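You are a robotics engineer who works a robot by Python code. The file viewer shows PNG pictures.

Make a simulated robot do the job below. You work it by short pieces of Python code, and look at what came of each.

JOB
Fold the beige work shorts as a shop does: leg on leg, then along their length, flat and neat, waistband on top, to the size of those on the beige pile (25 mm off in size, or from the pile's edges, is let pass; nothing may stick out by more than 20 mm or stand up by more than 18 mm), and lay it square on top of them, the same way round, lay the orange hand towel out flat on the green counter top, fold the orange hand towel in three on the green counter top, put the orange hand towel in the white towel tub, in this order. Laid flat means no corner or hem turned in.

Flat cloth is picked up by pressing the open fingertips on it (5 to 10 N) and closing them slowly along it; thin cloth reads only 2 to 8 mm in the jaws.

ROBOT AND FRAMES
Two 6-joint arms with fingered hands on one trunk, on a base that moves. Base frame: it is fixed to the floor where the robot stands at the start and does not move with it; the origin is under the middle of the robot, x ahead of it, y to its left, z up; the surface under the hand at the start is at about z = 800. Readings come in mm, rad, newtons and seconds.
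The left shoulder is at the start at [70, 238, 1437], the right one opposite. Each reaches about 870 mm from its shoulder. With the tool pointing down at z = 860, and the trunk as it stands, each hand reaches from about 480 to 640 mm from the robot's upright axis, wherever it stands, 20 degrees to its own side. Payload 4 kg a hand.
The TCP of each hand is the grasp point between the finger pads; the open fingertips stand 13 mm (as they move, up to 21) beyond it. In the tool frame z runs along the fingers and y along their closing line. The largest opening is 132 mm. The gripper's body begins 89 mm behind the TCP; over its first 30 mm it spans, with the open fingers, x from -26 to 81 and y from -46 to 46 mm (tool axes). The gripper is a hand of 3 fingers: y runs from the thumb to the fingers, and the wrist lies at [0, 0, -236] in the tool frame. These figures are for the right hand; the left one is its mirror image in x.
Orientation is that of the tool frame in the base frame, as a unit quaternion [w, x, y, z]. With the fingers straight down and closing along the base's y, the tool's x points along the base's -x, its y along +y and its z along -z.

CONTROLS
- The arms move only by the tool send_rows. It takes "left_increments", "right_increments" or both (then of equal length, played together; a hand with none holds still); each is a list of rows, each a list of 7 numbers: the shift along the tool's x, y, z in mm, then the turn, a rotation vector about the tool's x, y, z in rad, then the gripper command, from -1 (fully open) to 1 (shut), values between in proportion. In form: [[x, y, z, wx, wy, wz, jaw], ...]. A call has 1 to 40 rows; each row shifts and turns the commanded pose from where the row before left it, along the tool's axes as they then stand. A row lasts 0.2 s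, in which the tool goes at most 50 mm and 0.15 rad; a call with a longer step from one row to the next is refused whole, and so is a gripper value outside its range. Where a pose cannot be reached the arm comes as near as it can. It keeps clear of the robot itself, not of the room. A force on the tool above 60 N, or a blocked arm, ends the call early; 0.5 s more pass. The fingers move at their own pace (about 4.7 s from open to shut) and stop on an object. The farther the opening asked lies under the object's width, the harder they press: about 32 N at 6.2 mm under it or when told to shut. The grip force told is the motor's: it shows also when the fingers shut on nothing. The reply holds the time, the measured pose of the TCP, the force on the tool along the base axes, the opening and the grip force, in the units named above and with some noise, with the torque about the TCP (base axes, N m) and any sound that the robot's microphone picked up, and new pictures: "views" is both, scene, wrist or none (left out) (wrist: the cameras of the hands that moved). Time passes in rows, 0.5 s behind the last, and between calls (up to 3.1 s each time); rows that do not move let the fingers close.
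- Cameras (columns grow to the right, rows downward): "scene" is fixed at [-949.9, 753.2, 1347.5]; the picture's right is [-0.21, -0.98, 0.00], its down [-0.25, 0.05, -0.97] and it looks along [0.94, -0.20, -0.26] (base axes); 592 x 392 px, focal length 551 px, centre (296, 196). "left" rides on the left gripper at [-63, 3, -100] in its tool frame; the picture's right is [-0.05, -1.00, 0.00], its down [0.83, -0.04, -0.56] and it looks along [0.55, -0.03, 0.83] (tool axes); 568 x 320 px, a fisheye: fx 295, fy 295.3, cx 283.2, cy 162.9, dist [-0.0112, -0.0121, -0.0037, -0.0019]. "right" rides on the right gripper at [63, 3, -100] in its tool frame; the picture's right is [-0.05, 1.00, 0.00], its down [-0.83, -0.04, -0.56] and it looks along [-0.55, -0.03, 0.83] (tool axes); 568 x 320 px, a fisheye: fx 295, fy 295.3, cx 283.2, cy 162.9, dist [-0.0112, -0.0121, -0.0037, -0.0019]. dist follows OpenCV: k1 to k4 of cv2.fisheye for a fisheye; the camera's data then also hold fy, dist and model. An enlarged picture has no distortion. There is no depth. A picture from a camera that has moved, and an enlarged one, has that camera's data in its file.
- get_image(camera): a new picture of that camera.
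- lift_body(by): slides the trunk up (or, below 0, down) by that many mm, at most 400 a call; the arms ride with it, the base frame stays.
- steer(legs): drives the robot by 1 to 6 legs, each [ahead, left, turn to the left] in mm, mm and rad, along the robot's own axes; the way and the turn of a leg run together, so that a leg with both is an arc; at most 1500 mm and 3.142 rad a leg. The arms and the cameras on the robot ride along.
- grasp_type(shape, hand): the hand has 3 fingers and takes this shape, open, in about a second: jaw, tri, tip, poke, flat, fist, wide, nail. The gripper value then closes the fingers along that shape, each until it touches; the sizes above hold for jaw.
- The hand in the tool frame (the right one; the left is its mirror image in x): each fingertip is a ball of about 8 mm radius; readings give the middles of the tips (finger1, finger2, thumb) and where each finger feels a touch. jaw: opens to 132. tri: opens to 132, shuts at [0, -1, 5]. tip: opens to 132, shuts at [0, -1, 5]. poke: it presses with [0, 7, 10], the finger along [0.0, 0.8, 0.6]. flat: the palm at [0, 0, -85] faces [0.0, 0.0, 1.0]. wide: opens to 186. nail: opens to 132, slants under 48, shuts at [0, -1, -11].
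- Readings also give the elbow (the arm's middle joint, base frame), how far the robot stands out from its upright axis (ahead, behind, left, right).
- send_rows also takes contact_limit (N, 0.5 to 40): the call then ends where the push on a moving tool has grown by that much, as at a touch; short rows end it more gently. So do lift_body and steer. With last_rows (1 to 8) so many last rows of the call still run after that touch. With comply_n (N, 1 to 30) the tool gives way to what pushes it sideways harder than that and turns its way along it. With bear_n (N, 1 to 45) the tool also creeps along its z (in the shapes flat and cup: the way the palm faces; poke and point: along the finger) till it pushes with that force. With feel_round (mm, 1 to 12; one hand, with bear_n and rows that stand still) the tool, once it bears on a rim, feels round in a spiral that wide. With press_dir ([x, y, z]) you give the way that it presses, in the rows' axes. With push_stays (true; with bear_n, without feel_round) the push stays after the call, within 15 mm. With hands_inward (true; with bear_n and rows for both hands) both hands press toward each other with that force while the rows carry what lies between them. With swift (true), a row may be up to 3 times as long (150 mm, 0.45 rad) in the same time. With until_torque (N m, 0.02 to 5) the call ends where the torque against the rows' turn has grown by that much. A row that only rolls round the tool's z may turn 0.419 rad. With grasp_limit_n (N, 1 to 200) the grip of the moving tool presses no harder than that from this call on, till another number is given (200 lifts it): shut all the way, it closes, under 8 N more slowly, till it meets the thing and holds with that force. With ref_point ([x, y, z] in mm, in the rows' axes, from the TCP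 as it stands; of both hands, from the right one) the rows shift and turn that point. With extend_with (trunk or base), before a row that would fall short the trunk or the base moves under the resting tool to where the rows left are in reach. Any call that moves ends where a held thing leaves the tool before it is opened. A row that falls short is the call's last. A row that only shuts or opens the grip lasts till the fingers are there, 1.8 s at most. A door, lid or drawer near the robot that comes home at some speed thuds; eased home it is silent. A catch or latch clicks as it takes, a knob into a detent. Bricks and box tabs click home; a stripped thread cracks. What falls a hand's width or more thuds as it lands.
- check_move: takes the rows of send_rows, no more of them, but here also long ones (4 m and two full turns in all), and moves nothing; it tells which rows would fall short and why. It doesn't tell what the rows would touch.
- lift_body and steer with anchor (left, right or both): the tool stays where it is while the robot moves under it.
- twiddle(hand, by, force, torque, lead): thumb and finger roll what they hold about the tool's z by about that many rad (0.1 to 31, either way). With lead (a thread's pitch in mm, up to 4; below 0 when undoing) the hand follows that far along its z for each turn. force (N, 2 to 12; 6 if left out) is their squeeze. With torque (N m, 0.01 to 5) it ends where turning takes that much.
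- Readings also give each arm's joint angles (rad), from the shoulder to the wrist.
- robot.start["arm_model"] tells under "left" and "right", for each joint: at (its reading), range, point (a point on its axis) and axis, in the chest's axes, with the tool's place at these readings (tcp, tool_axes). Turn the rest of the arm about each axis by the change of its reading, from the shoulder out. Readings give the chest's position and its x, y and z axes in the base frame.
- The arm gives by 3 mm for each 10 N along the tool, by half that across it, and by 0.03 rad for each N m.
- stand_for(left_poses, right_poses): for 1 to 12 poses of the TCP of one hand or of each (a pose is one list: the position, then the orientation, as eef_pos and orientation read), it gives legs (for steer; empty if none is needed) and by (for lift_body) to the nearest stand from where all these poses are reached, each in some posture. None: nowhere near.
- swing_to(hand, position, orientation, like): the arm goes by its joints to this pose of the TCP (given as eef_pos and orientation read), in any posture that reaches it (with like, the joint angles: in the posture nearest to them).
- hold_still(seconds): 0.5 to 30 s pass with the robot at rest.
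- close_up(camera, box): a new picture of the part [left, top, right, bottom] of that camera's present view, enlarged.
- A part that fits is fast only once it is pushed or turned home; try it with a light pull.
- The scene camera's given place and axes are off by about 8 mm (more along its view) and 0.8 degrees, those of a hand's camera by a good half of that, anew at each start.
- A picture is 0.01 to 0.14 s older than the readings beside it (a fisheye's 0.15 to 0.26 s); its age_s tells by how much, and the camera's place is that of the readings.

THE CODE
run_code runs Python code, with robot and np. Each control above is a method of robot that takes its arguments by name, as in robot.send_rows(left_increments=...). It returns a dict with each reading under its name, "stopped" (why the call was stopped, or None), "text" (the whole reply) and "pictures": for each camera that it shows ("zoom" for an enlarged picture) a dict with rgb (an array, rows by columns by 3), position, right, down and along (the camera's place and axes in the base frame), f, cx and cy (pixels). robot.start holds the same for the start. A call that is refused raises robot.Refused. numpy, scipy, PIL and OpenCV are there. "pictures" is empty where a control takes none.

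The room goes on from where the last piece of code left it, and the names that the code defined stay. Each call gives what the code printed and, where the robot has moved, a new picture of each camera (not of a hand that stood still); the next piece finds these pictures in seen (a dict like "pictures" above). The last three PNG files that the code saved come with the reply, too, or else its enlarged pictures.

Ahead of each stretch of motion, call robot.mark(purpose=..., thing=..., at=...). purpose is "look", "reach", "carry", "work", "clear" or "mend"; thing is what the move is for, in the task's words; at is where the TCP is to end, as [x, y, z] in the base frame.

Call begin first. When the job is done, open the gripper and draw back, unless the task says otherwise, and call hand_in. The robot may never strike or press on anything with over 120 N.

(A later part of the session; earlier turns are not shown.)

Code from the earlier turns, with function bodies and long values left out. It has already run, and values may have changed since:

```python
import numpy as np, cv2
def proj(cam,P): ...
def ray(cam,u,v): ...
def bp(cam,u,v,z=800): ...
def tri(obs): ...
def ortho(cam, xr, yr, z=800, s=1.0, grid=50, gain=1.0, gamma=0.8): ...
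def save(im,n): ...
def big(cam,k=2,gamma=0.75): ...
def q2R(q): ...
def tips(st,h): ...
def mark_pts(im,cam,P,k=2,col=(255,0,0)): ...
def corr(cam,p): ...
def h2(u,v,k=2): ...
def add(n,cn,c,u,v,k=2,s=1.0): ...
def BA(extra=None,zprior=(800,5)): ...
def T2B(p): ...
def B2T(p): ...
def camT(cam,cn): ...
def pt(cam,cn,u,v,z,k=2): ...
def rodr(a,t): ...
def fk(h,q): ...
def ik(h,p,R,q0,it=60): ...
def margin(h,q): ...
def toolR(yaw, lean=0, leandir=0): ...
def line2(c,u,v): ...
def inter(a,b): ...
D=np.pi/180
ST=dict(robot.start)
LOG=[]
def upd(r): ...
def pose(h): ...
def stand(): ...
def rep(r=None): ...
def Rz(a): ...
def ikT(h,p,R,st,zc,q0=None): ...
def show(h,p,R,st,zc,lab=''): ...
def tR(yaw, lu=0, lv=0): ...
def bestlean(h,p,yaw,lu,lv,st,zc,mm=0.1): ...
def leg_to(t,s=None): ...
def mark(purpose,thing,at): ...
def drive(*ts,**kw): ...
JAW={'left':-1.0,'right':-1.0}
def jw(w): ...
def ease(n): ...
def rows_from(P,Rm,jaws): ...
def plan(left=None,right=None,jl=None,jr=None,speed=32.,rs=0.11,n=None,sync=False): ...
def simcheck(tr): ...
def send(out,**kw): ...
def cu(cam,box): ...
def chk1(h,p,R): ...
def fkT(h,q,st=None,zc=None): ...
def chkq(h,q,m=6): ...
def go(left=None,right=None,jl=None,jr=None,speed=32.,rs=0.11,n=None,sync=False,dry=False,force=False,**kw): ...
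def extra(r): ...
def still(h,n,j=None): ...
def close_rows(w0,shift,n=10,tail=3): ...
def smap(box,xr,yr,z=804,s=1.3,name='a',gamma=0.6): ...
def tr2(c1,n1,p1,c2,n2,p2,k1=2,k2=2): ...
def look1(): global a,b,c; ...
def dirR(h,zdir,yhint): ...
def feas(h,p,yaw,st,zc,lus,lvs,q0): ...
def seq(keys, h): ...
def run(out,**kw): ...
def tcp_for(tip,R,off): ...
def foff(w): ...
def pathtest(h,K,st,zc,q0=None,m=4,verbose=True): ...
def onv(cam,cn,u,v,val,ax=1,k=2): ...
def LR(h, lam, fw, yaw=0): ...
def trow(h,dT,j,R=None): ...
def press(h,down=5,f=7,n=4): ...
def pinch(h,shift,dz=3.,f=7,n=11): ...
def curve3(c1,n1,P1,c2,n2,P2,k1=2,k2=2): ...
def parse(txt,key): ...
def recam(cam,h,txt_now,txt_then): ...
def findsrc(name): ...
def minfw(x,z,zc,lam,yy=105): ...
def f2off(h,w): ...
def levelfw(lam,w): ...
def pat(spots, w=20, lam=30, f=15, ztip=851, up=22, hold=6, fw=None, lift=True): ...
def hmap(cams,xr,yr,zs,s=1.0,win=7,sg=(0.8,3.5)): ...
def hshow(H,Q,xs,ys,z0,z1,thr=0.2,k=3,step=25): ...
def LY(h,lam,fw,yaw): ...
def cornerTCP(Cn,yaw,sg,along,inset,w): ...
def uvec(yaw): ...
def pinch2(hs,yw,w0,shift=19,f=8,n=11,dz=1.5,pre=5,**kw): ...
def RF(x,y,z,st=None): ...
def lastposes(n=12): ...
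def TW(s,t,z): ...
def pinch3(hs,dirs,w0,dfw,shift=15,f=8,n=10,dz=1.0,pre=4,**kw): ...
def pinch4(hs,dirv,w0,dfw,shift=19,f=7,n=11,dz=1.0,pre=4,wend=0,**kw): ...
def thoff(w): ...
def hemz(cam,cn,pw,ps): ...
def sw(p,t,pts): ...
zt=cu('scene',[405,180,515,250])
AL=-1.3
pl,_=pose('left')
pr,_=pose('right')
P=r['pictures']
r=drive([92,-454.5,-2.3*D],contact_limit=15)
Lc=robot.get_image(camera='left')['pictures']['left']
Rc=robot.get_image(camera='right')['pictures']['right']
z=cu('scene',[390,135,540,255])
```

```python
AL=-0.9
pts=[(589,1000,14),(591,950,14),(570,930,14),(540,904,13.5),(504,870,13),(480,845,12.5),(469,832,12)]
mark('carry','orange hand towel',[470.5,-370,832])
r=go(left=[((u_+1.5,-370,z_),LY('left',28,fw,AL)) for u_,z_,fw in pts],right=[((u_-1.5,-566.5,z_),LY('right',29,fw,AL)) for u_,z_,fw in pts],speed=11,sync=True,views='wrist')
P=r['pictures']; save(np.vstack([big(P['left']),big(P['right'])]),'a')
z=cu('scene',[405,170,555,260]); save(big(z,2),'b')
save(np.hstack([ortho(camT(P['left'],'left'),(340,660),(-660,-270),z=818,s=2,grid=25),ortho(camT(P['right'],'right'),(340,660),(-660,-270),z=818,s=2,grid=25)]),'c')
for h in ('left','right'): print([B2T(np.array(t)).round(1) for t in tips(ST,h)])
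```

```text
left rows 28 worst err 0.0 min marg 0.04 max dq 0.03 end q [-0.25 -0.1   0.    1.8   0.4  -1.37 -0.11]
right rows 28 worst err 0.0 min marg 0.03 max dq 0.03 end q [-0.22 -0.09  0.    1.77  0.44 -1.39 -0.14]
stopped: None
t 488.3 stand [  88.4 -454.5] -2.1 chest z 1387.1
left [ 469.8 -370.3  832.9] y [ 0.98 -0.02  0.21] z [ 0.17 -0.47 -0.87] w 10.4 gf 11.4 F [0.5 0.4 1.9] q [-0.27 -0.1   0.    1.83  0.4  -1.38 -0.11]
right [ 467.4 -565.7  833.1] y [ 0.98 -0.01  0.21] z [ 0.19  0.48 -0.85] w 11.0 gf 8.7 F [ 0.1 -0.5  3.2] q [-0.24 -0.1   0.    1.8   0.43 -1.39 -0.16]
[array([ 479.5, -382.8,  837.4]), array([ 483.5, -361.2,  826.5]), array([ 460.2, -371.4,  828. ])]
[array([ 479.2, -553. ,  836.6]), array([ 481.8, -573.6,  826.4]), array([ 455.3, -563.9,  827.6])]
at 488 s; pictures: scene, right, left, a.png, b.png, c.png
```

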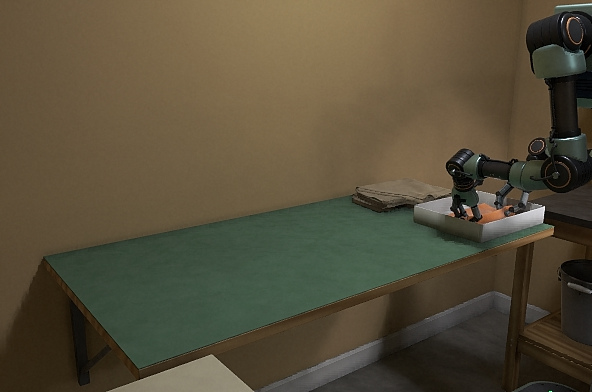

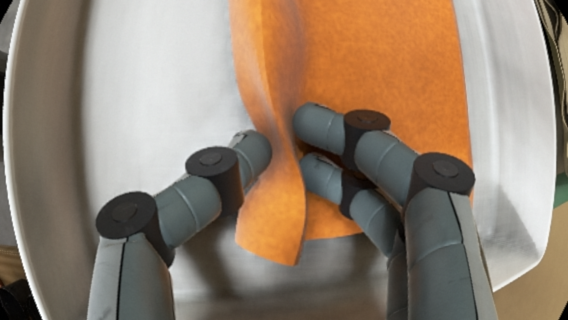

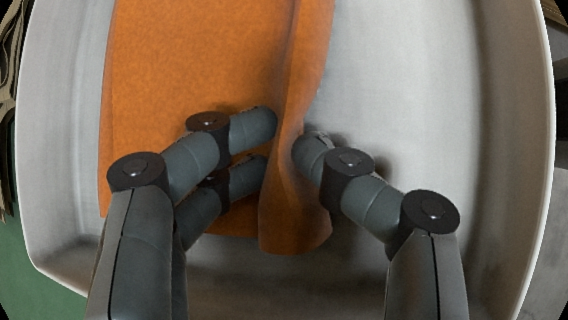

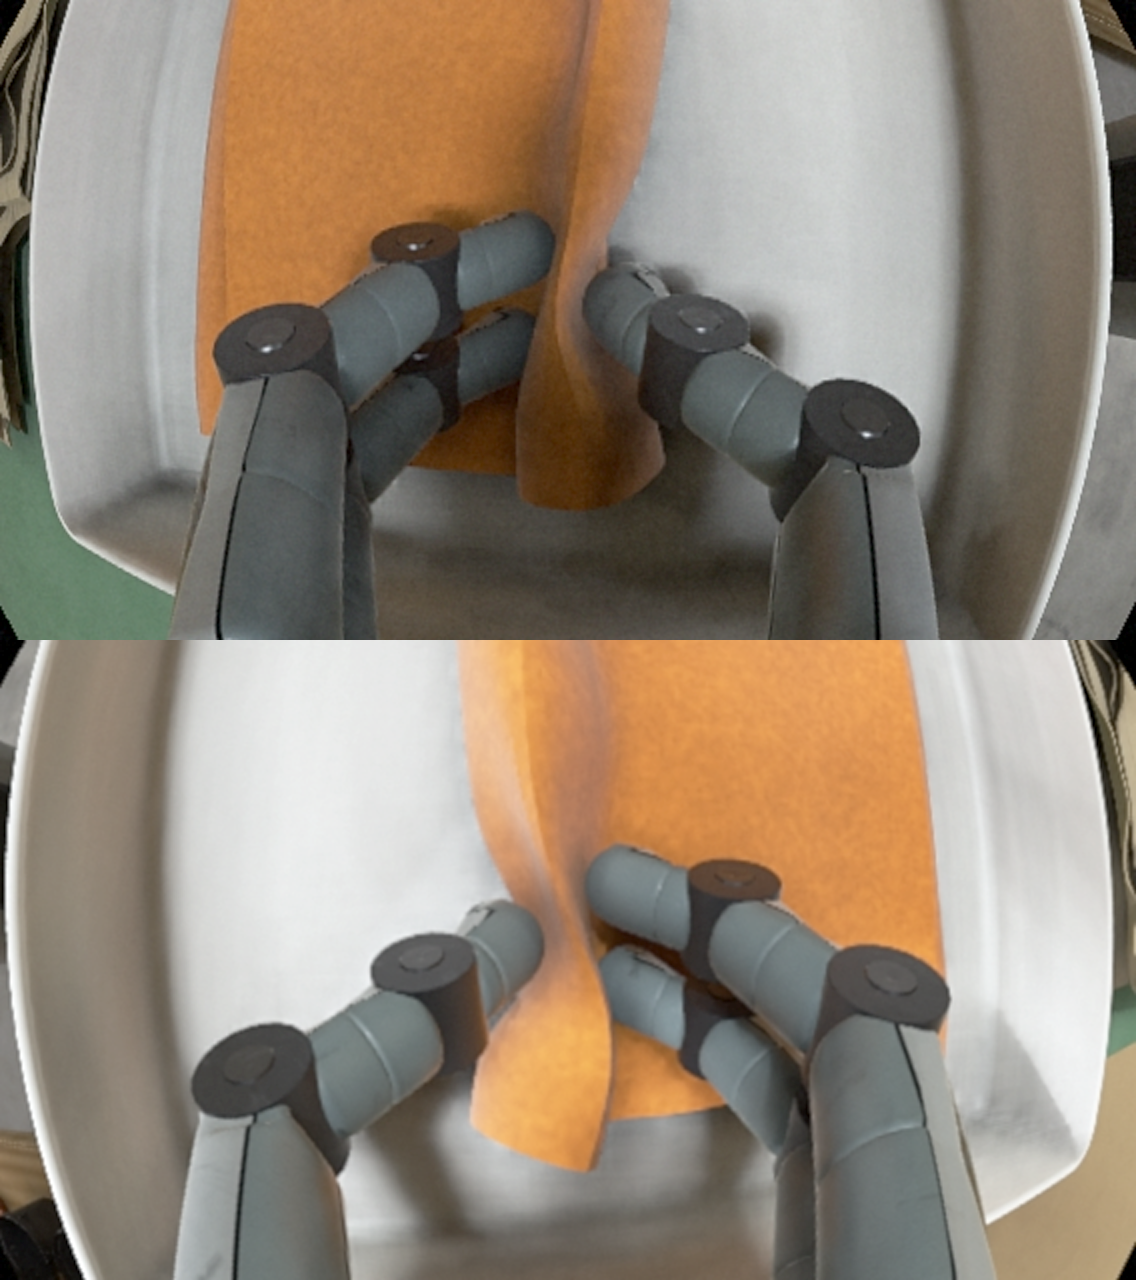

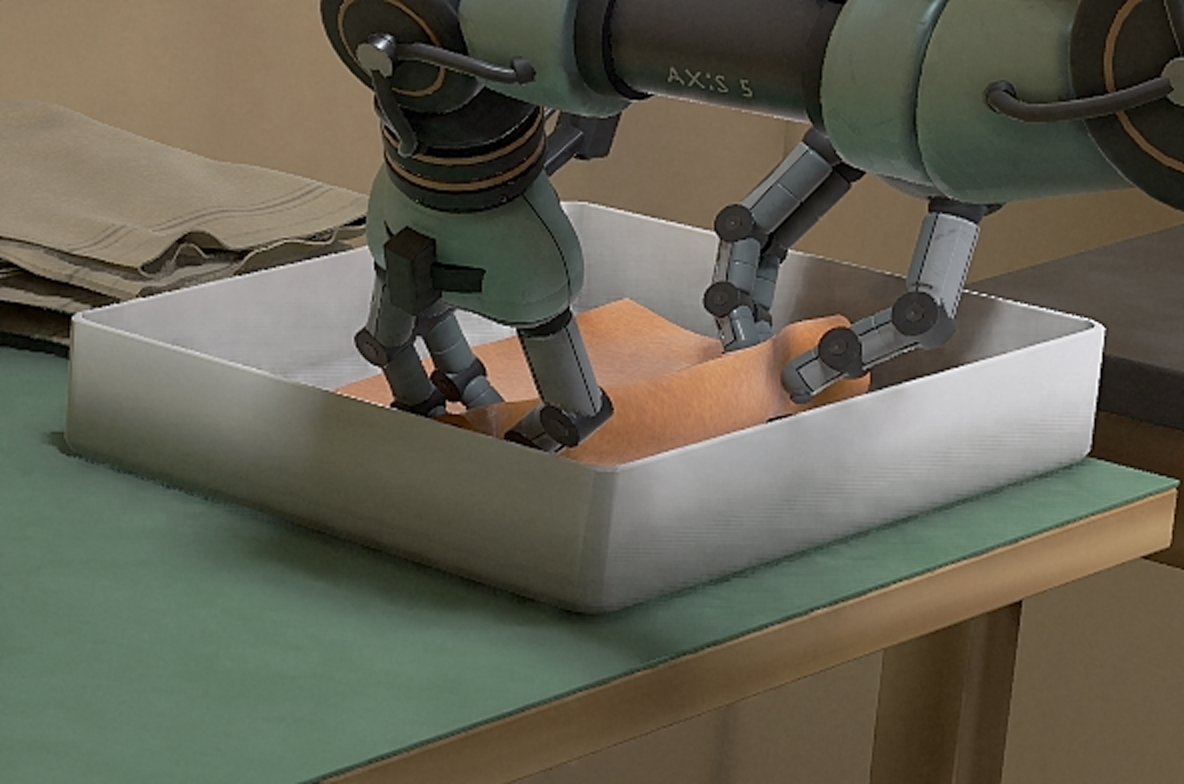

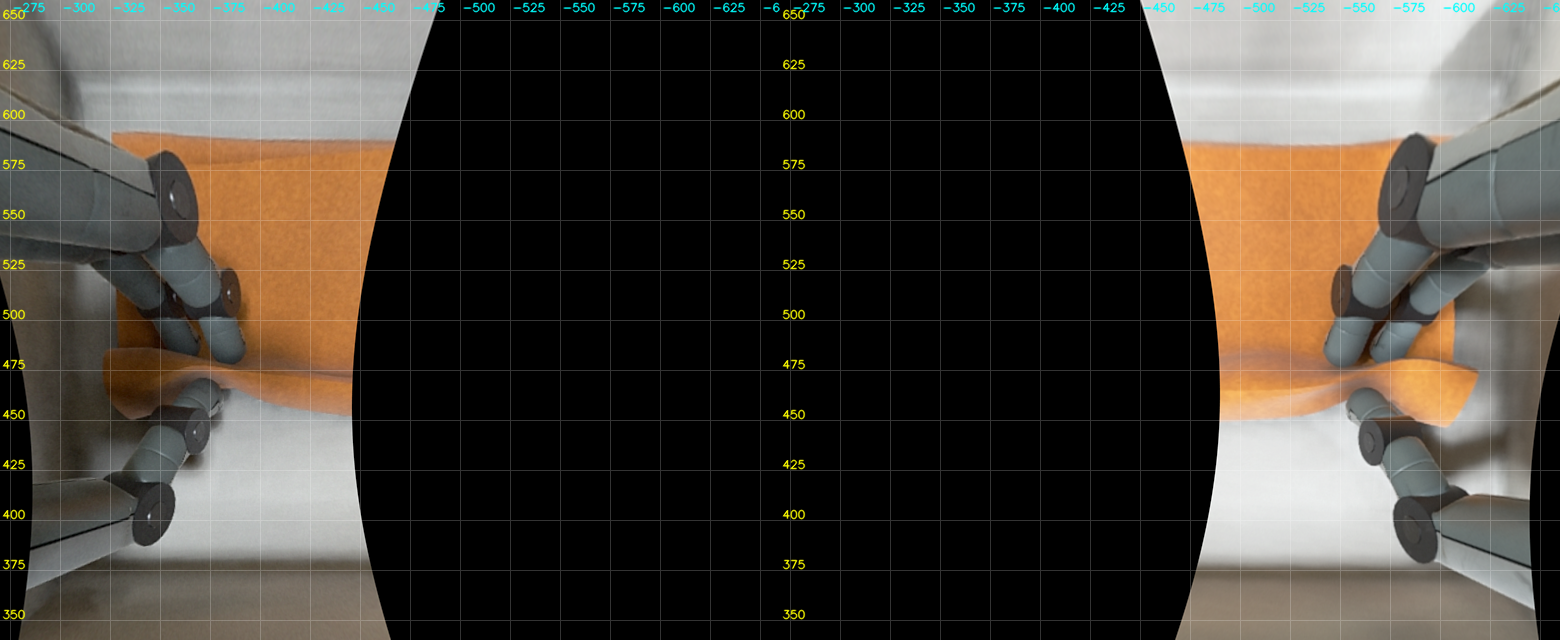

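```python
out={}
for h in ('left','right'):
    p,R=pose(h); y=R[:,1]; JAW[h]=jw(11)
    out[h]=seq([(p-y*2+[0,0,0.5],None,18,2),(p-y*16+[0,0,4.5],None,46,7),(None,None,46,2)],h)
mark('clear','orange hand towel',pose('left')[0]+[-16,0,1])
r=run(out,views='wrist',contact_limit=8)
P=r['pictures']; save(np.vstack([big(P['left']),big(P['right'])]),'a')
z=cu('scene',[405,170,555,260]); save(big(z,2),'b')
for h in ('left','right'): print([B2T(np.array(t)).round(1) for t in tips(ST,h)])
```

```text
stopped: None
t 491.6 stand [  88.4 -454.5] -2.1 chest z 1387.0
left [ 454.7 -370.5  832.5] y [ 0.98 -0.02  0.2 ] z [ 0.17 -0.47 -0.87] w 45.2 gf 0.0 F [-0.2  0.3  0.3] q [-0.32 -0.11  0.    1.87  0.4  -1.37 -0.12]
right [ 451.4 -565.7  833.8] y [ 0.98 -0.01  0.21] z [ 0.19  0.48 -0.86] w 45.2 gf 0.1 F [-0.3 -0.3  0.7] q [-0.29 -0.1   0.    1.84  0.43 -1.39 -0.16]
  >> left_mean force: [-0.24, 0.31, 0.25]
  >> right_mean force: [-0.07, -0.48, 0.74]
[array([ 484.9, -384.3,  840.4]), array([ 487.5, -363.1,  828.9]), array([ 424.1, -371.5,  822.1])]
[array([ 481.7, -552.4,  840.9]), array([ 483.7, -573.9,  830.6]), array([ 420.9, -563.6,  823.5])]
at 492 s; pictures: scene, right, left, a.png, b.png
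```

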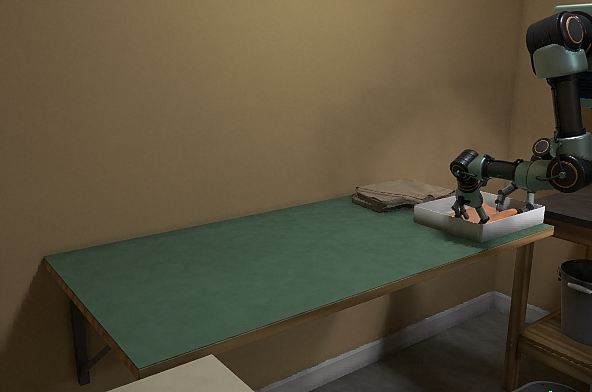

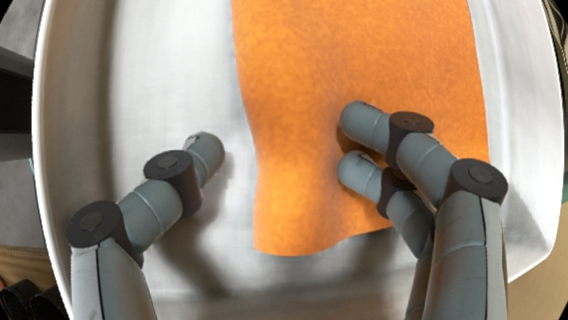

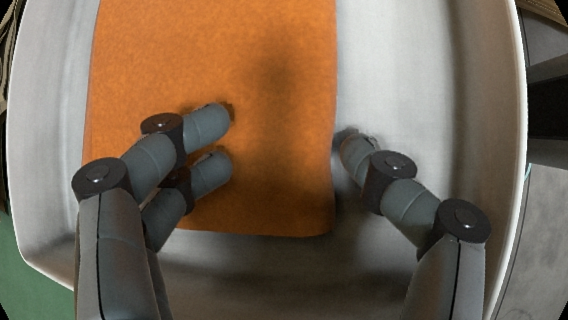

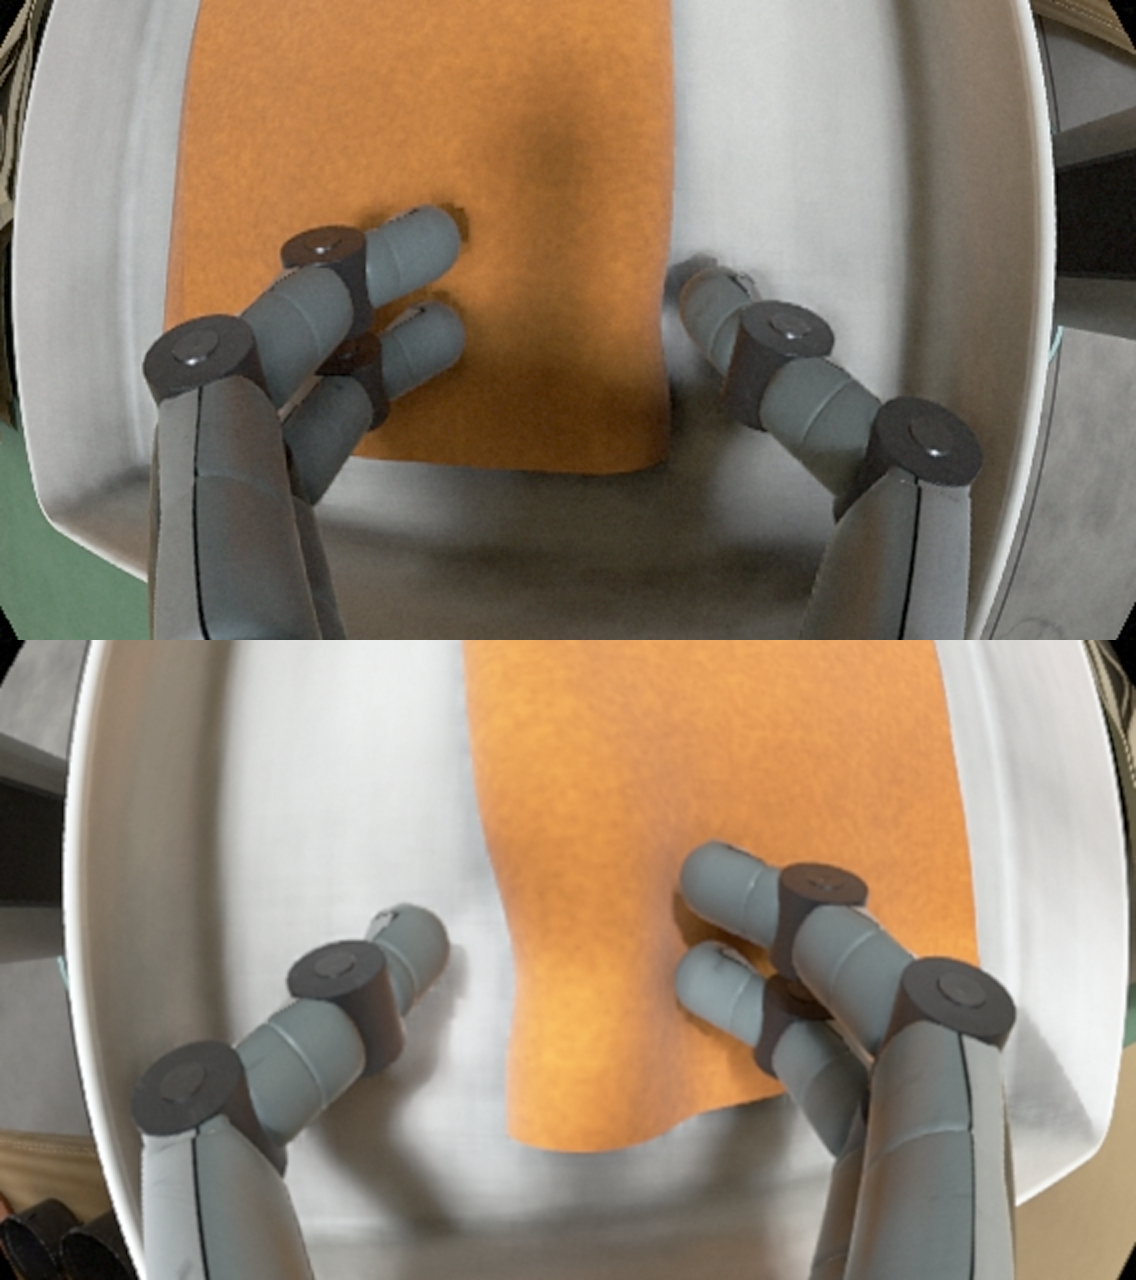

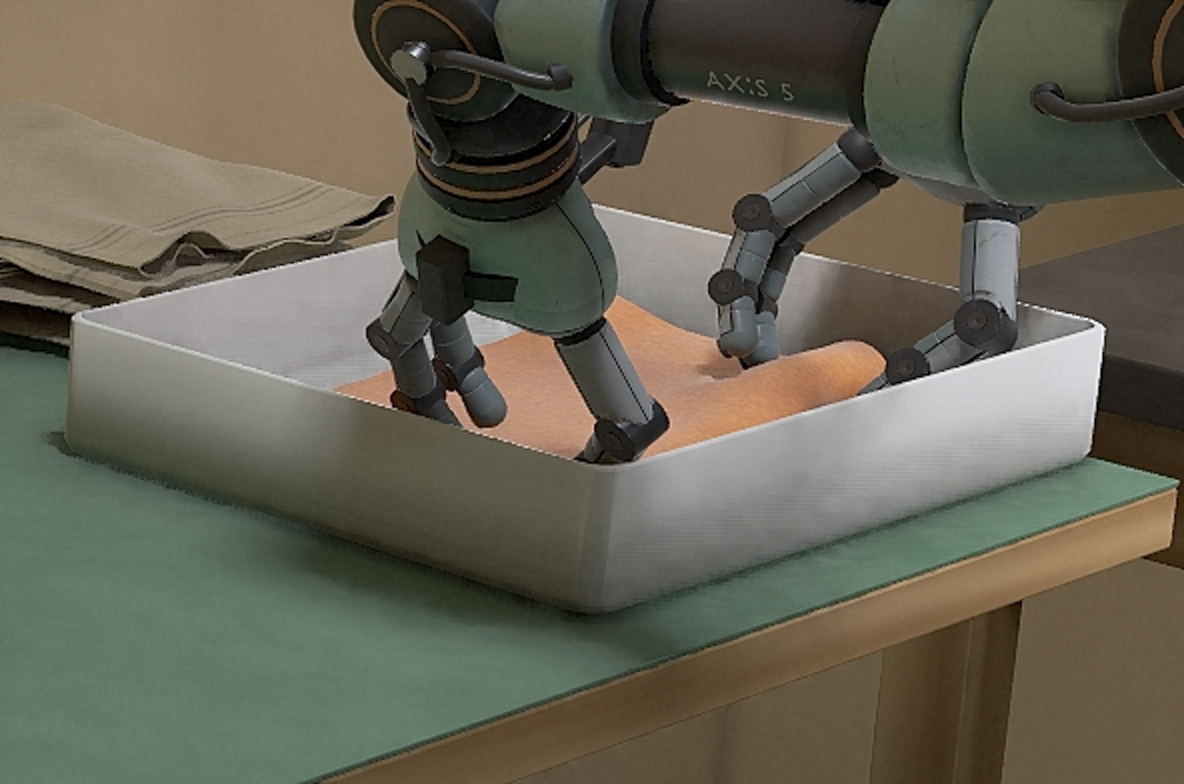

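```python
zz=cu('scene',[490,196,530,222]); save(big(zz,2),'a')
print('R loop top',tr2(P['right'],'right',(580,1152-640),z,'scene',(855,340)))
print('R loop front',tr2(P['right'],'right',(508,1130-640),z,'scene',(887,365)))
print('R flat',tr2(P['right'],'right',(760,1100-640),z,'scene',(775,356)))
for p in [(855,340),(887,365),(775,356),(700,335),(620,297)]: print(p,onv(z,'scene',*p,-605,1).round(1))
print('L front',[pt(P['left'],'left',*p,820) for p in ((672,5),(670,200),(668,440))])
print('R front',[pt(P['right'],'right',p[0],p[1]-640,824) for p in ((462,645),(480,820),(513,950),(507,1120))])
print('L far',[pt(P['left'],'left',*p,822) for p in ((195,5),(175,180),(165,320))])
print('R far',[pt(P['right'],'right',p[0],p[1]-640,824) for p in ((935,645),(962,800),(977,950))])
```

```text
R loop top (array([ 453.8, -604.2,  838.3]), 1.9)
R loop front (array([ 438.3, -601.3,  831.2]), 0.1)
R flat (array([ 499.1, -607.5,  821.7]), 3.6)
(855, 340) [ 456.4 -605.   837.6]
(887, 365) [ 440.3 -605.   830.1]
(775, 356) [ 493.6 -605.   821.8]
(700, 335) [ 531.3 -605.   822.8]
(620, 297) [ 573.6 -605.   831.1]
L front [array([ 436.5, -443.3,  820. ]), array([ 436.9, -395.8,  820. ]), array([ 434.8, -342. ,  820. ])]
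R front [array([ 434.7, -493.9,  824. ]), array([ 437.5, -535.8,  824. ]), array([ 443., -564.,  824.]), array([ 438.8, -601.5,  824. ])]
L far [array([ 587.7, -468. ,  822. ]), array([ 584.4, -406.7,  822. ]), array([ 588. , -362.7,  822. ])]
R far [array([ 583.3, -472.1,  824. ]), array([ 582.2, -525.9,  824. ]), array([ 585.4, -572.9,  824. ])]
at 492 s; pictures: a.png
```

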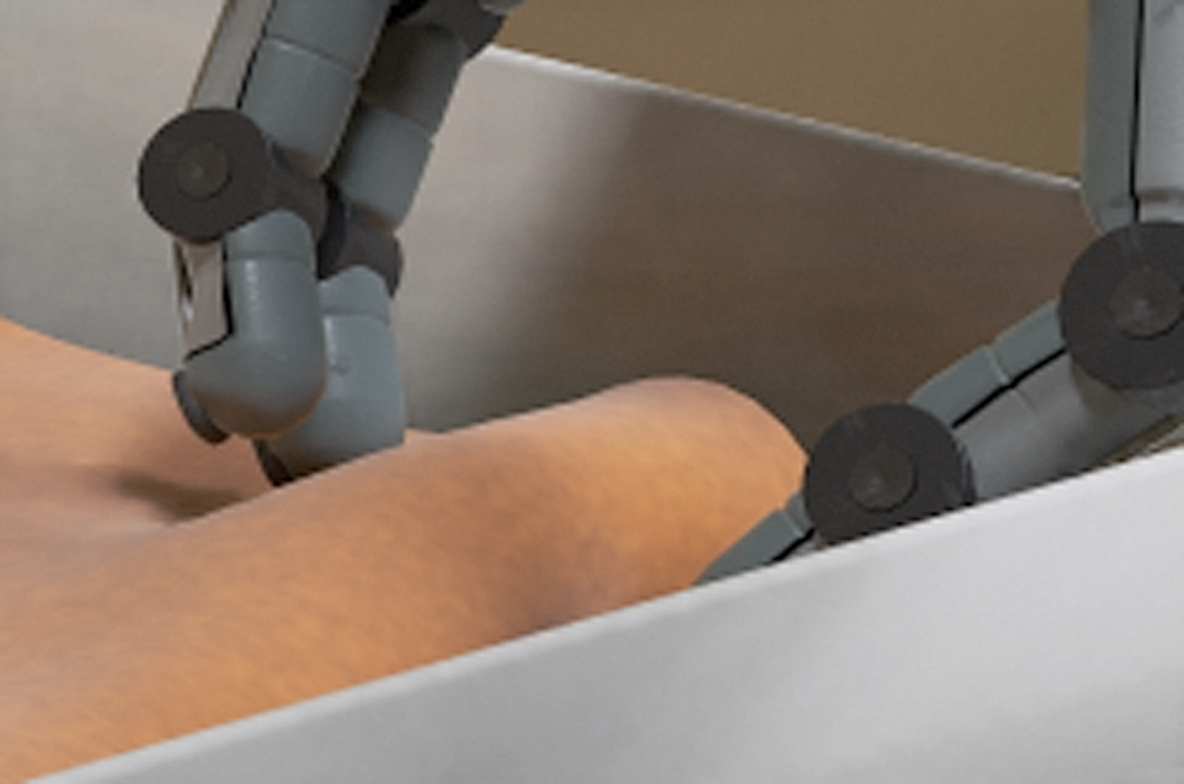

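```python
out={}
mark('clear','orange hand towel',[520,-335,1030])
pl,_=pose('left'); pr,_=pose('right')
o,tr=plan(left=[(pl+[0,0,30],None),(pl+[14,4,85],None),((520,-335,1030),LY('left',22,12,AL))],right=[(pr+[0,0,30],None),(pr+[14,-4,85],None),((518,-598,1030),LY('right',22,12,AL))],speed=20,sync=True)
simcheck(tr)
for h in o:
    wcur=46
    for i,row in enumerate(o[h]):
        if tr[h][0][i][2]>885: wcur=132
        row[6]=jw(wcur)
    o[h]+=still(h,8,-1.0)
r=run(o,views='both')
P=r['pictures']; save(np.vstack([big(P['left']),big(P['right'])]),'a')
z=cu('scene',[345,160,555,260]); save(big(z,2),'b')
save(np.hstack([ortho(camT(P['left'],'left'),(340,1000),(-660,-250),z=825,s=1.5,grid=50),ortho(camT(P['right'],'right'),(340,1000),(-660,-250),z=825,s=1.5,grid=50)]),'c')
```

```text
left rows 14 worst err 2.3 min marg 0.00 max dq 0.06 end q [ 0.05 -0.09  0.    2.19  0.33 -2.01  0.15]
right rows 14 worst err 7.3 min marg 0.00 max dq 0.06 end q [ 0.09 -0.13  0.    2.15  0.29 -2.01  0.1 ]
right hand would fall short: row 14 (row 14: joint 5 at its end (1 is at the shoulder); short by 6.0 mm and 0.0 rad; the last pose is in reach with the trunk moved by 50.0 mm; with extend_with the robot looks for a place from which the rows are in reach)
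left fingertips at the last pose, as now bent (base frame): [[644.0, -85.0, 1037.0], [637.0, -64.0, 1028.0], [584.0, -100.0, 1020.0]]
right fingertips at the last pose, as now bent (base frame): [[744.0, -302.0, 1035.0], [755.0, -322.0, 1027.0], [693.0, -337.0, 1019.0]]
Traceback (most recent call last):
  File "code191", line 13, in <module>
    r=run(o,views='both')
  File "code41", line 15, in run
    if 'fall short' in c['text']: print(c['text'][:700]); raise RuntimeError('not reachable')
                                                          ^^^^^^^^^^^^^^^^^^^^^^^^^^^^^^^^^^^
RuntimeError: not reachable
at 492 s; pictures: scene
```

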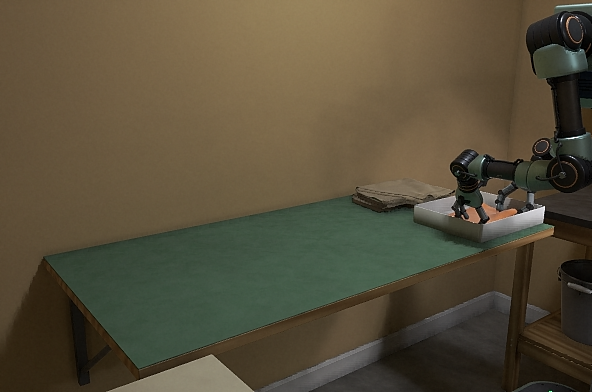

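```python
mark('clear','orange hand towel',[525,-335,1010])
o,tr=plan(left=[(pl+[0,0,30],None),(pl+[14,4,85],None),((525,-335,1010),LY('left',23,17,AL))],right=[(pr+[0,0,30],None),(pr+[14,-4,85],None),((523,-598,1010),LY('right',23,17,AL))],speed=20,sync=True)
simcheck(tr)
for h in o:
    wcur=46
    for i,row in enumerate(o[h]):
        if tr[h][0][i][2]>885: wcur=132
        row[6]=jw(wcur)
    o[h]+=still(h,8,-1.0)
r=run(o,views='both')
P=r['pictures']; save(np.vstack([big(P['left']),big(P['right'])]),'a')
z=cu('scene',[345,160,555,260]); save(big(z,2),'b')
save(np.hstack([ortho(camT(P['left'],'left'),(340,1000),(-660,-250),z=825,s=1.5,grid=50),ortho(camT(P['right'],'right'),(340,1000),(-660,-250),z=825,s=1.5,grid=50)]),'c')
```

```text
left rows 13 worst err 0.0 min marg 0.01 max dq 0.06 end q [-0.03 -0.06  0.    2.19  0.35 -1.85  0.1 ]
right rows 13 worst err 0.0 min marg 0.02 max dq 0.06 end q [ 0.   -0.1   0.    2.15  0.32 -1.87  0.05]
stopped: None
t 495.9 stand [  88.4 -454.5] -2.1 chest z 1387.0
left [ 524.8 -333.9 1010.3] y [ 0.96 -0.02  0.29] z [ 0.26 -0.39 -0.88] w 130.5 gf 0.1 F [-0.2  0.7  0.2] q [-0.05 -0.05  0.    2.22  0.36 -1.85  0.11]
right [ 523.7 -598.7 1009.5] y [ 0.96 -0.02  0.29] z [ 0.27  0.39 -0.88] w 130.2 gf 0.0 F [-0.2 -0.4  0.4] q [-0.02 -0.11  0.    2.18  0.32 -1.87  0.04]
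  >> left_mean force: [-0.48, 0.34, 0.1]
  >> right_mean force: [-0.11, -0.36, 0.4]
at 496 s; pictures: scene, right, left, a.png, b.png, c.png
```

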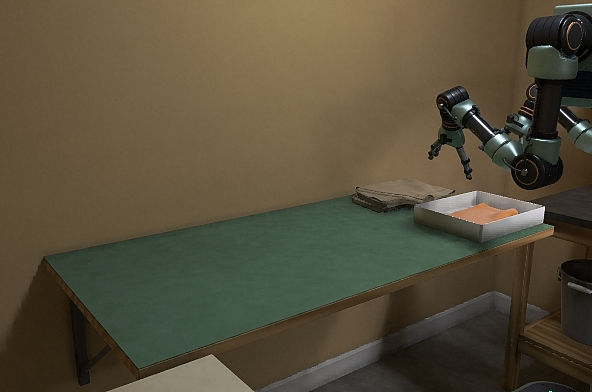

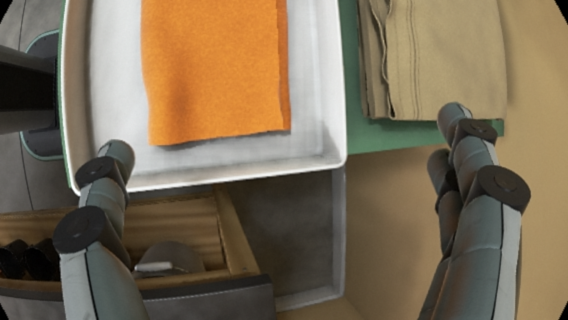

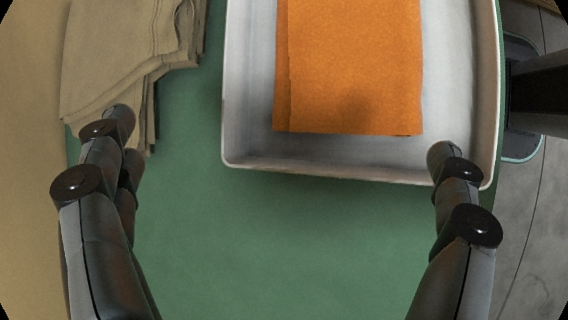

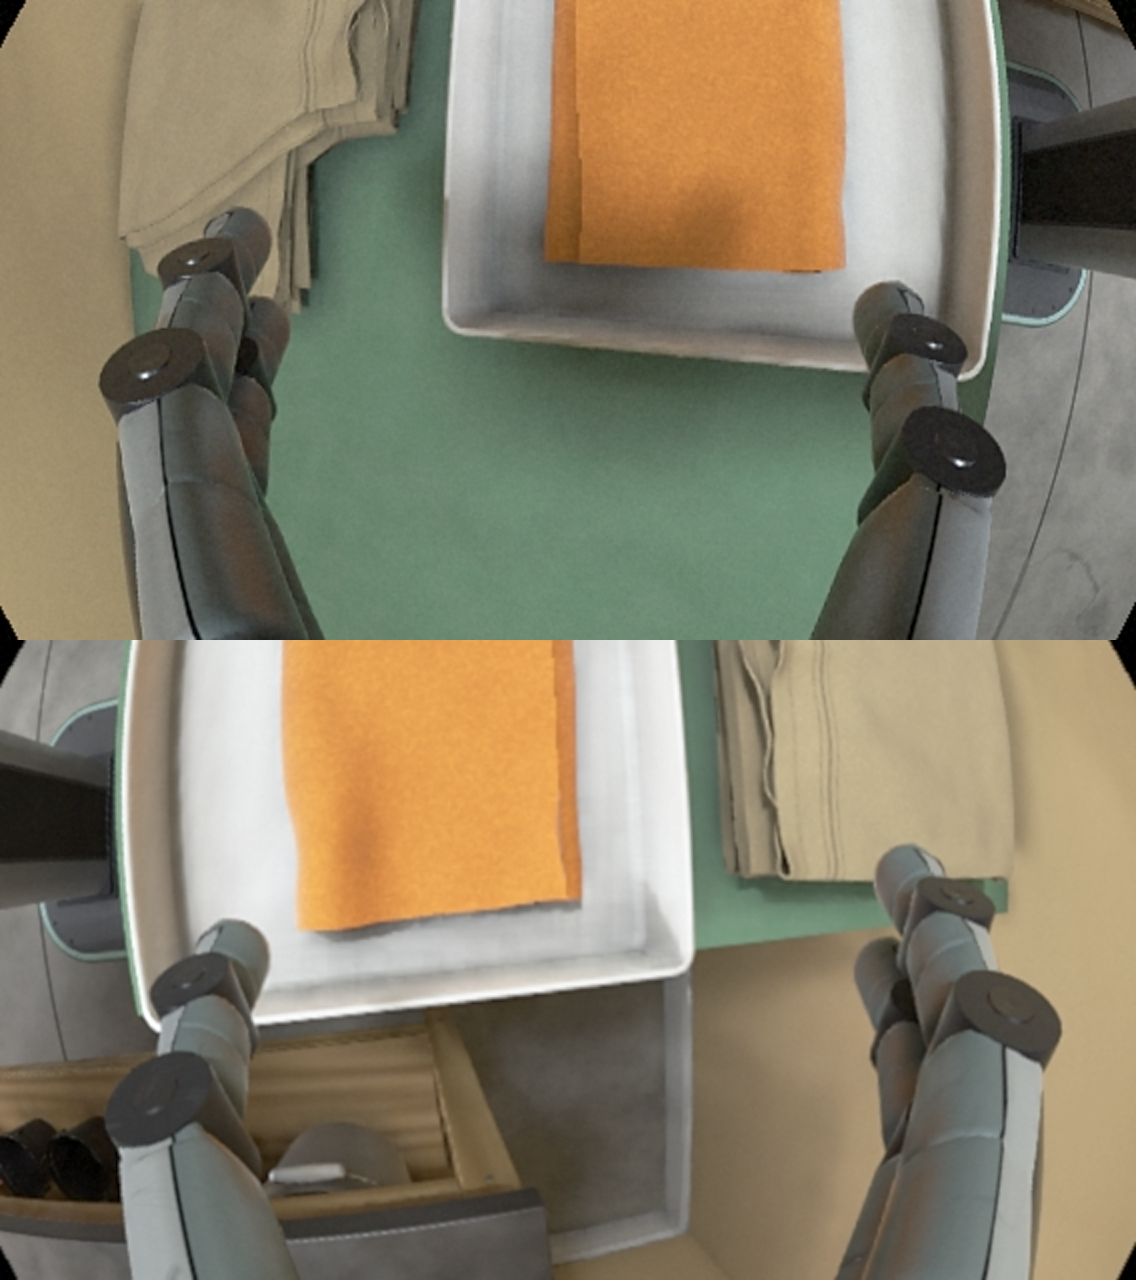

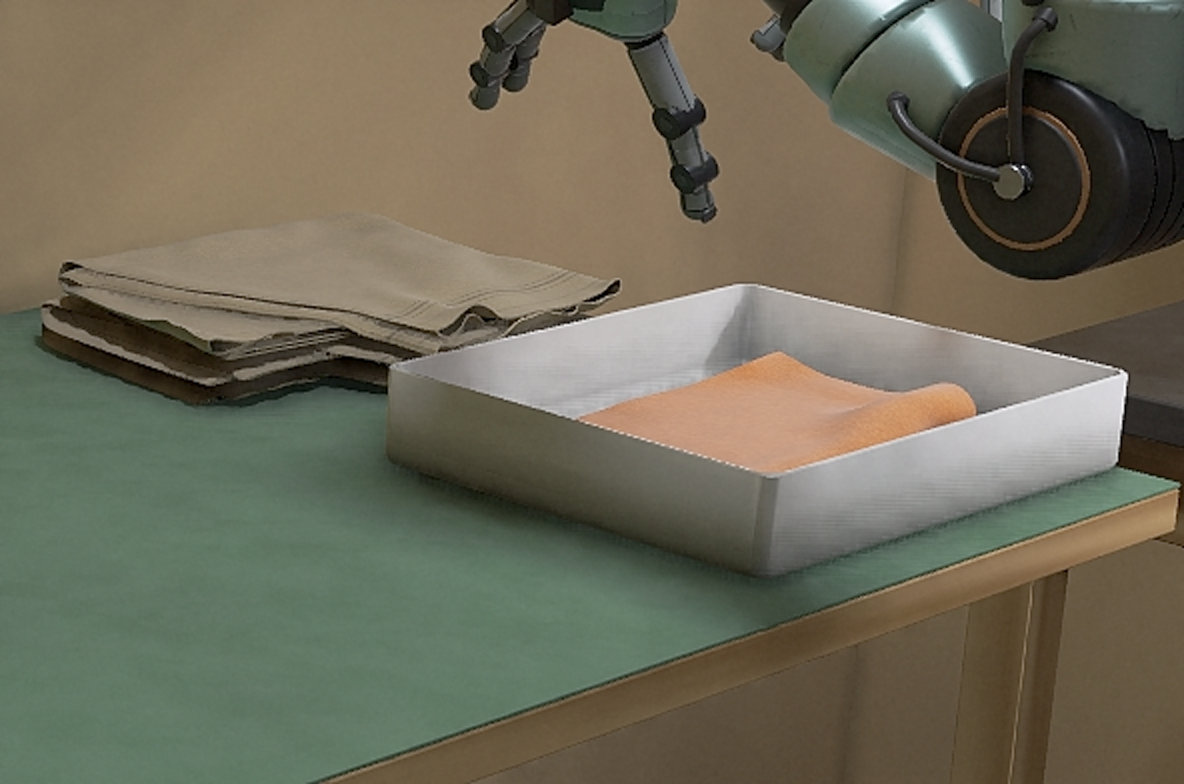

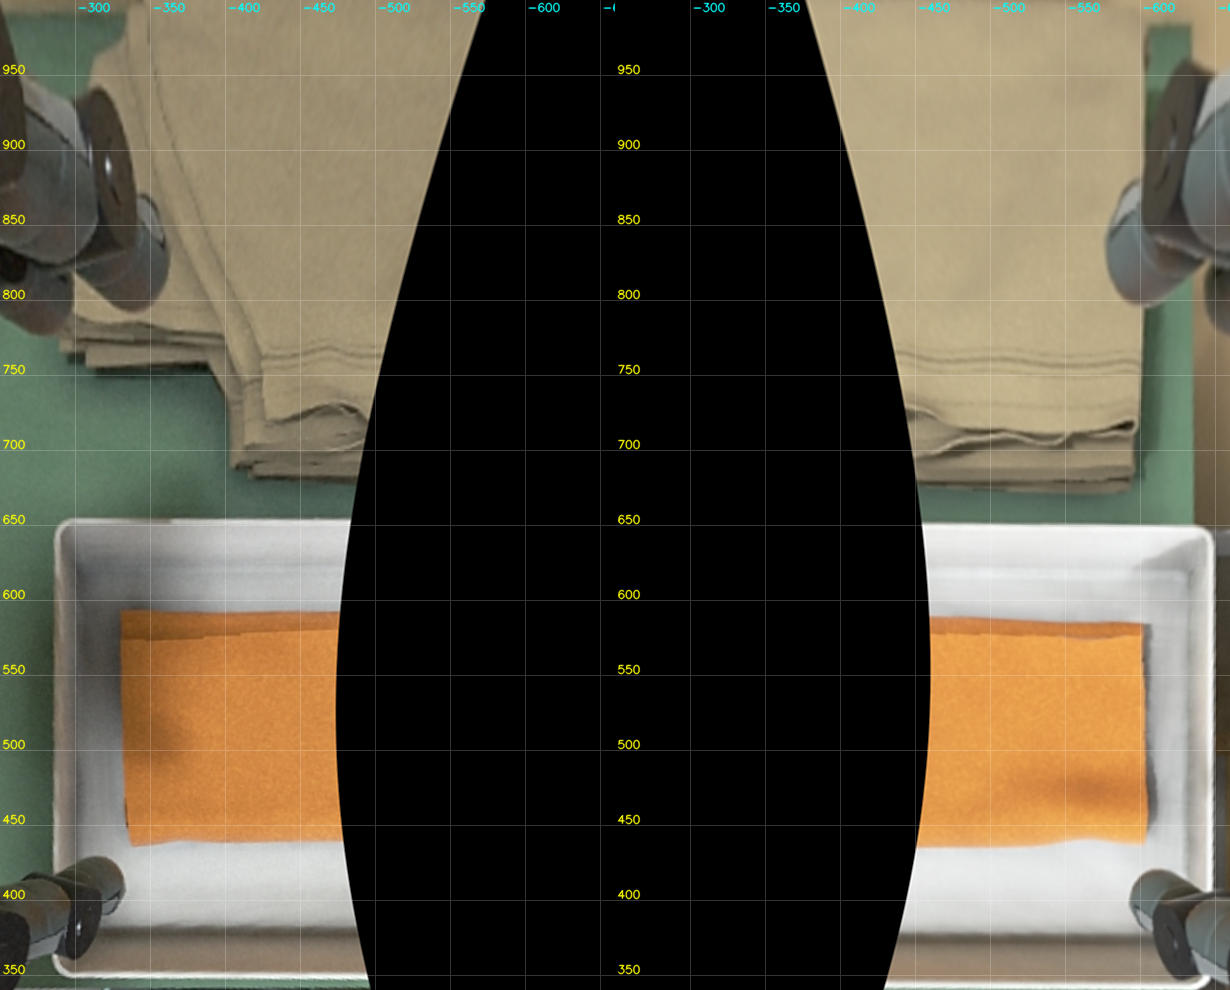

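```python
zp=cu('scene',[345,165,465,225]); save(big(zp,2),'a')
zt2=cu('scene',[405,180,515,250])
print('tub corners now',pt(zt2,'scene',100,290,861),pt(zt2,'scene',822,499,861))
d=np.abs(np.asarray(zt2['rgb'],float)-np.asarray(zt['rgb'],float)).mean(2)
save(np.hstack([big(zt,1),big(zt2,1)]),'b')
```

```text
tub corners now [ 625.5 -293.5  861. ] [ 364.  -289.4  861. ]
at 496 s; pictures: a.png, b.png
```

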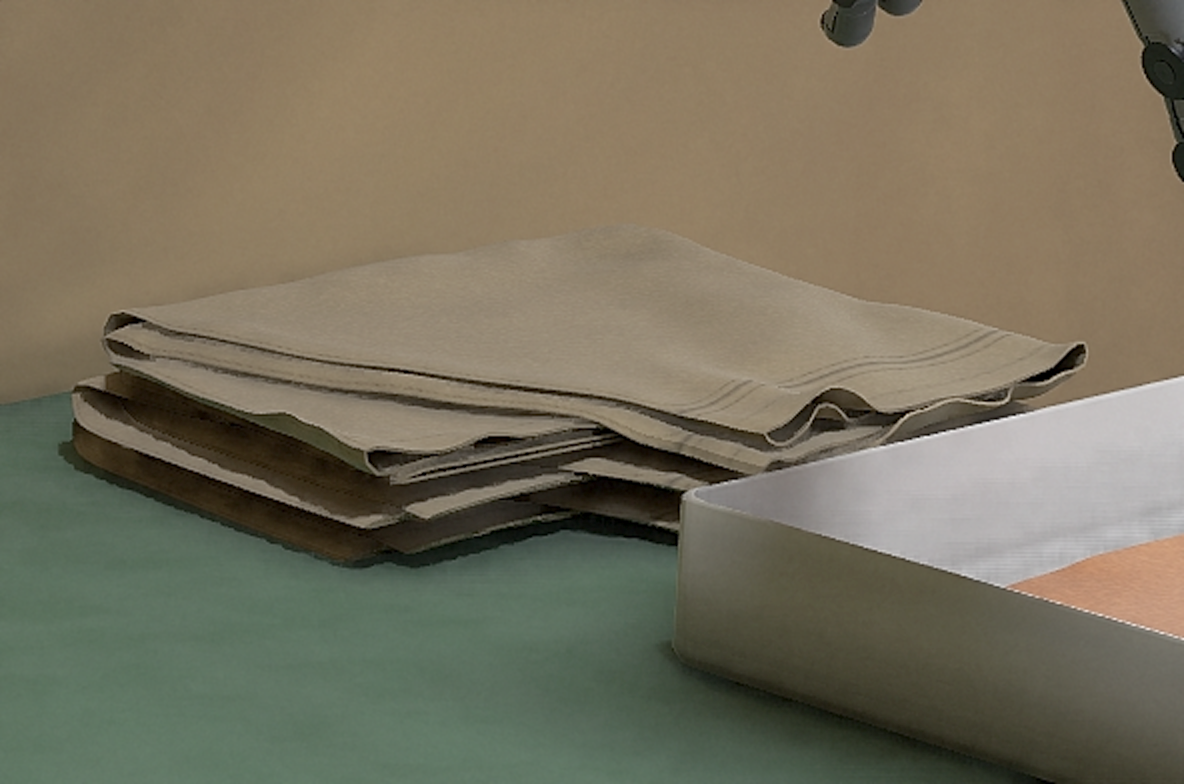

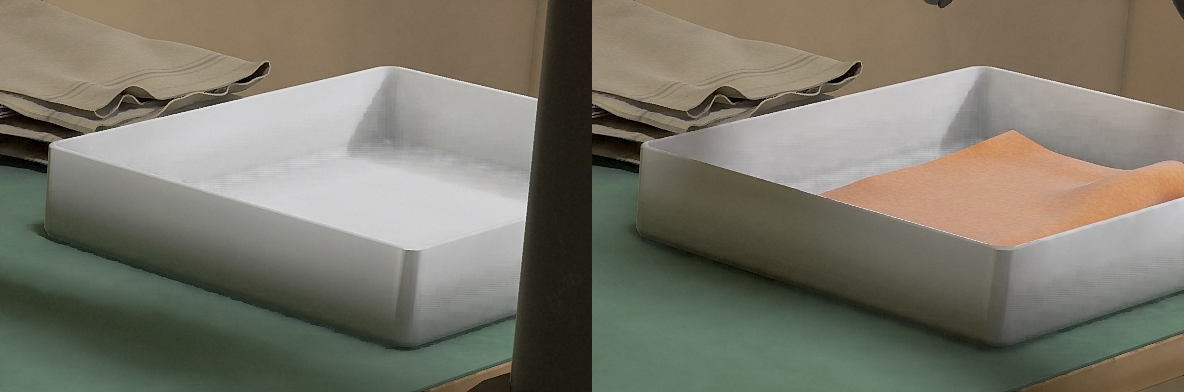

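Request:
hand_in()

```text
Handed in.
```

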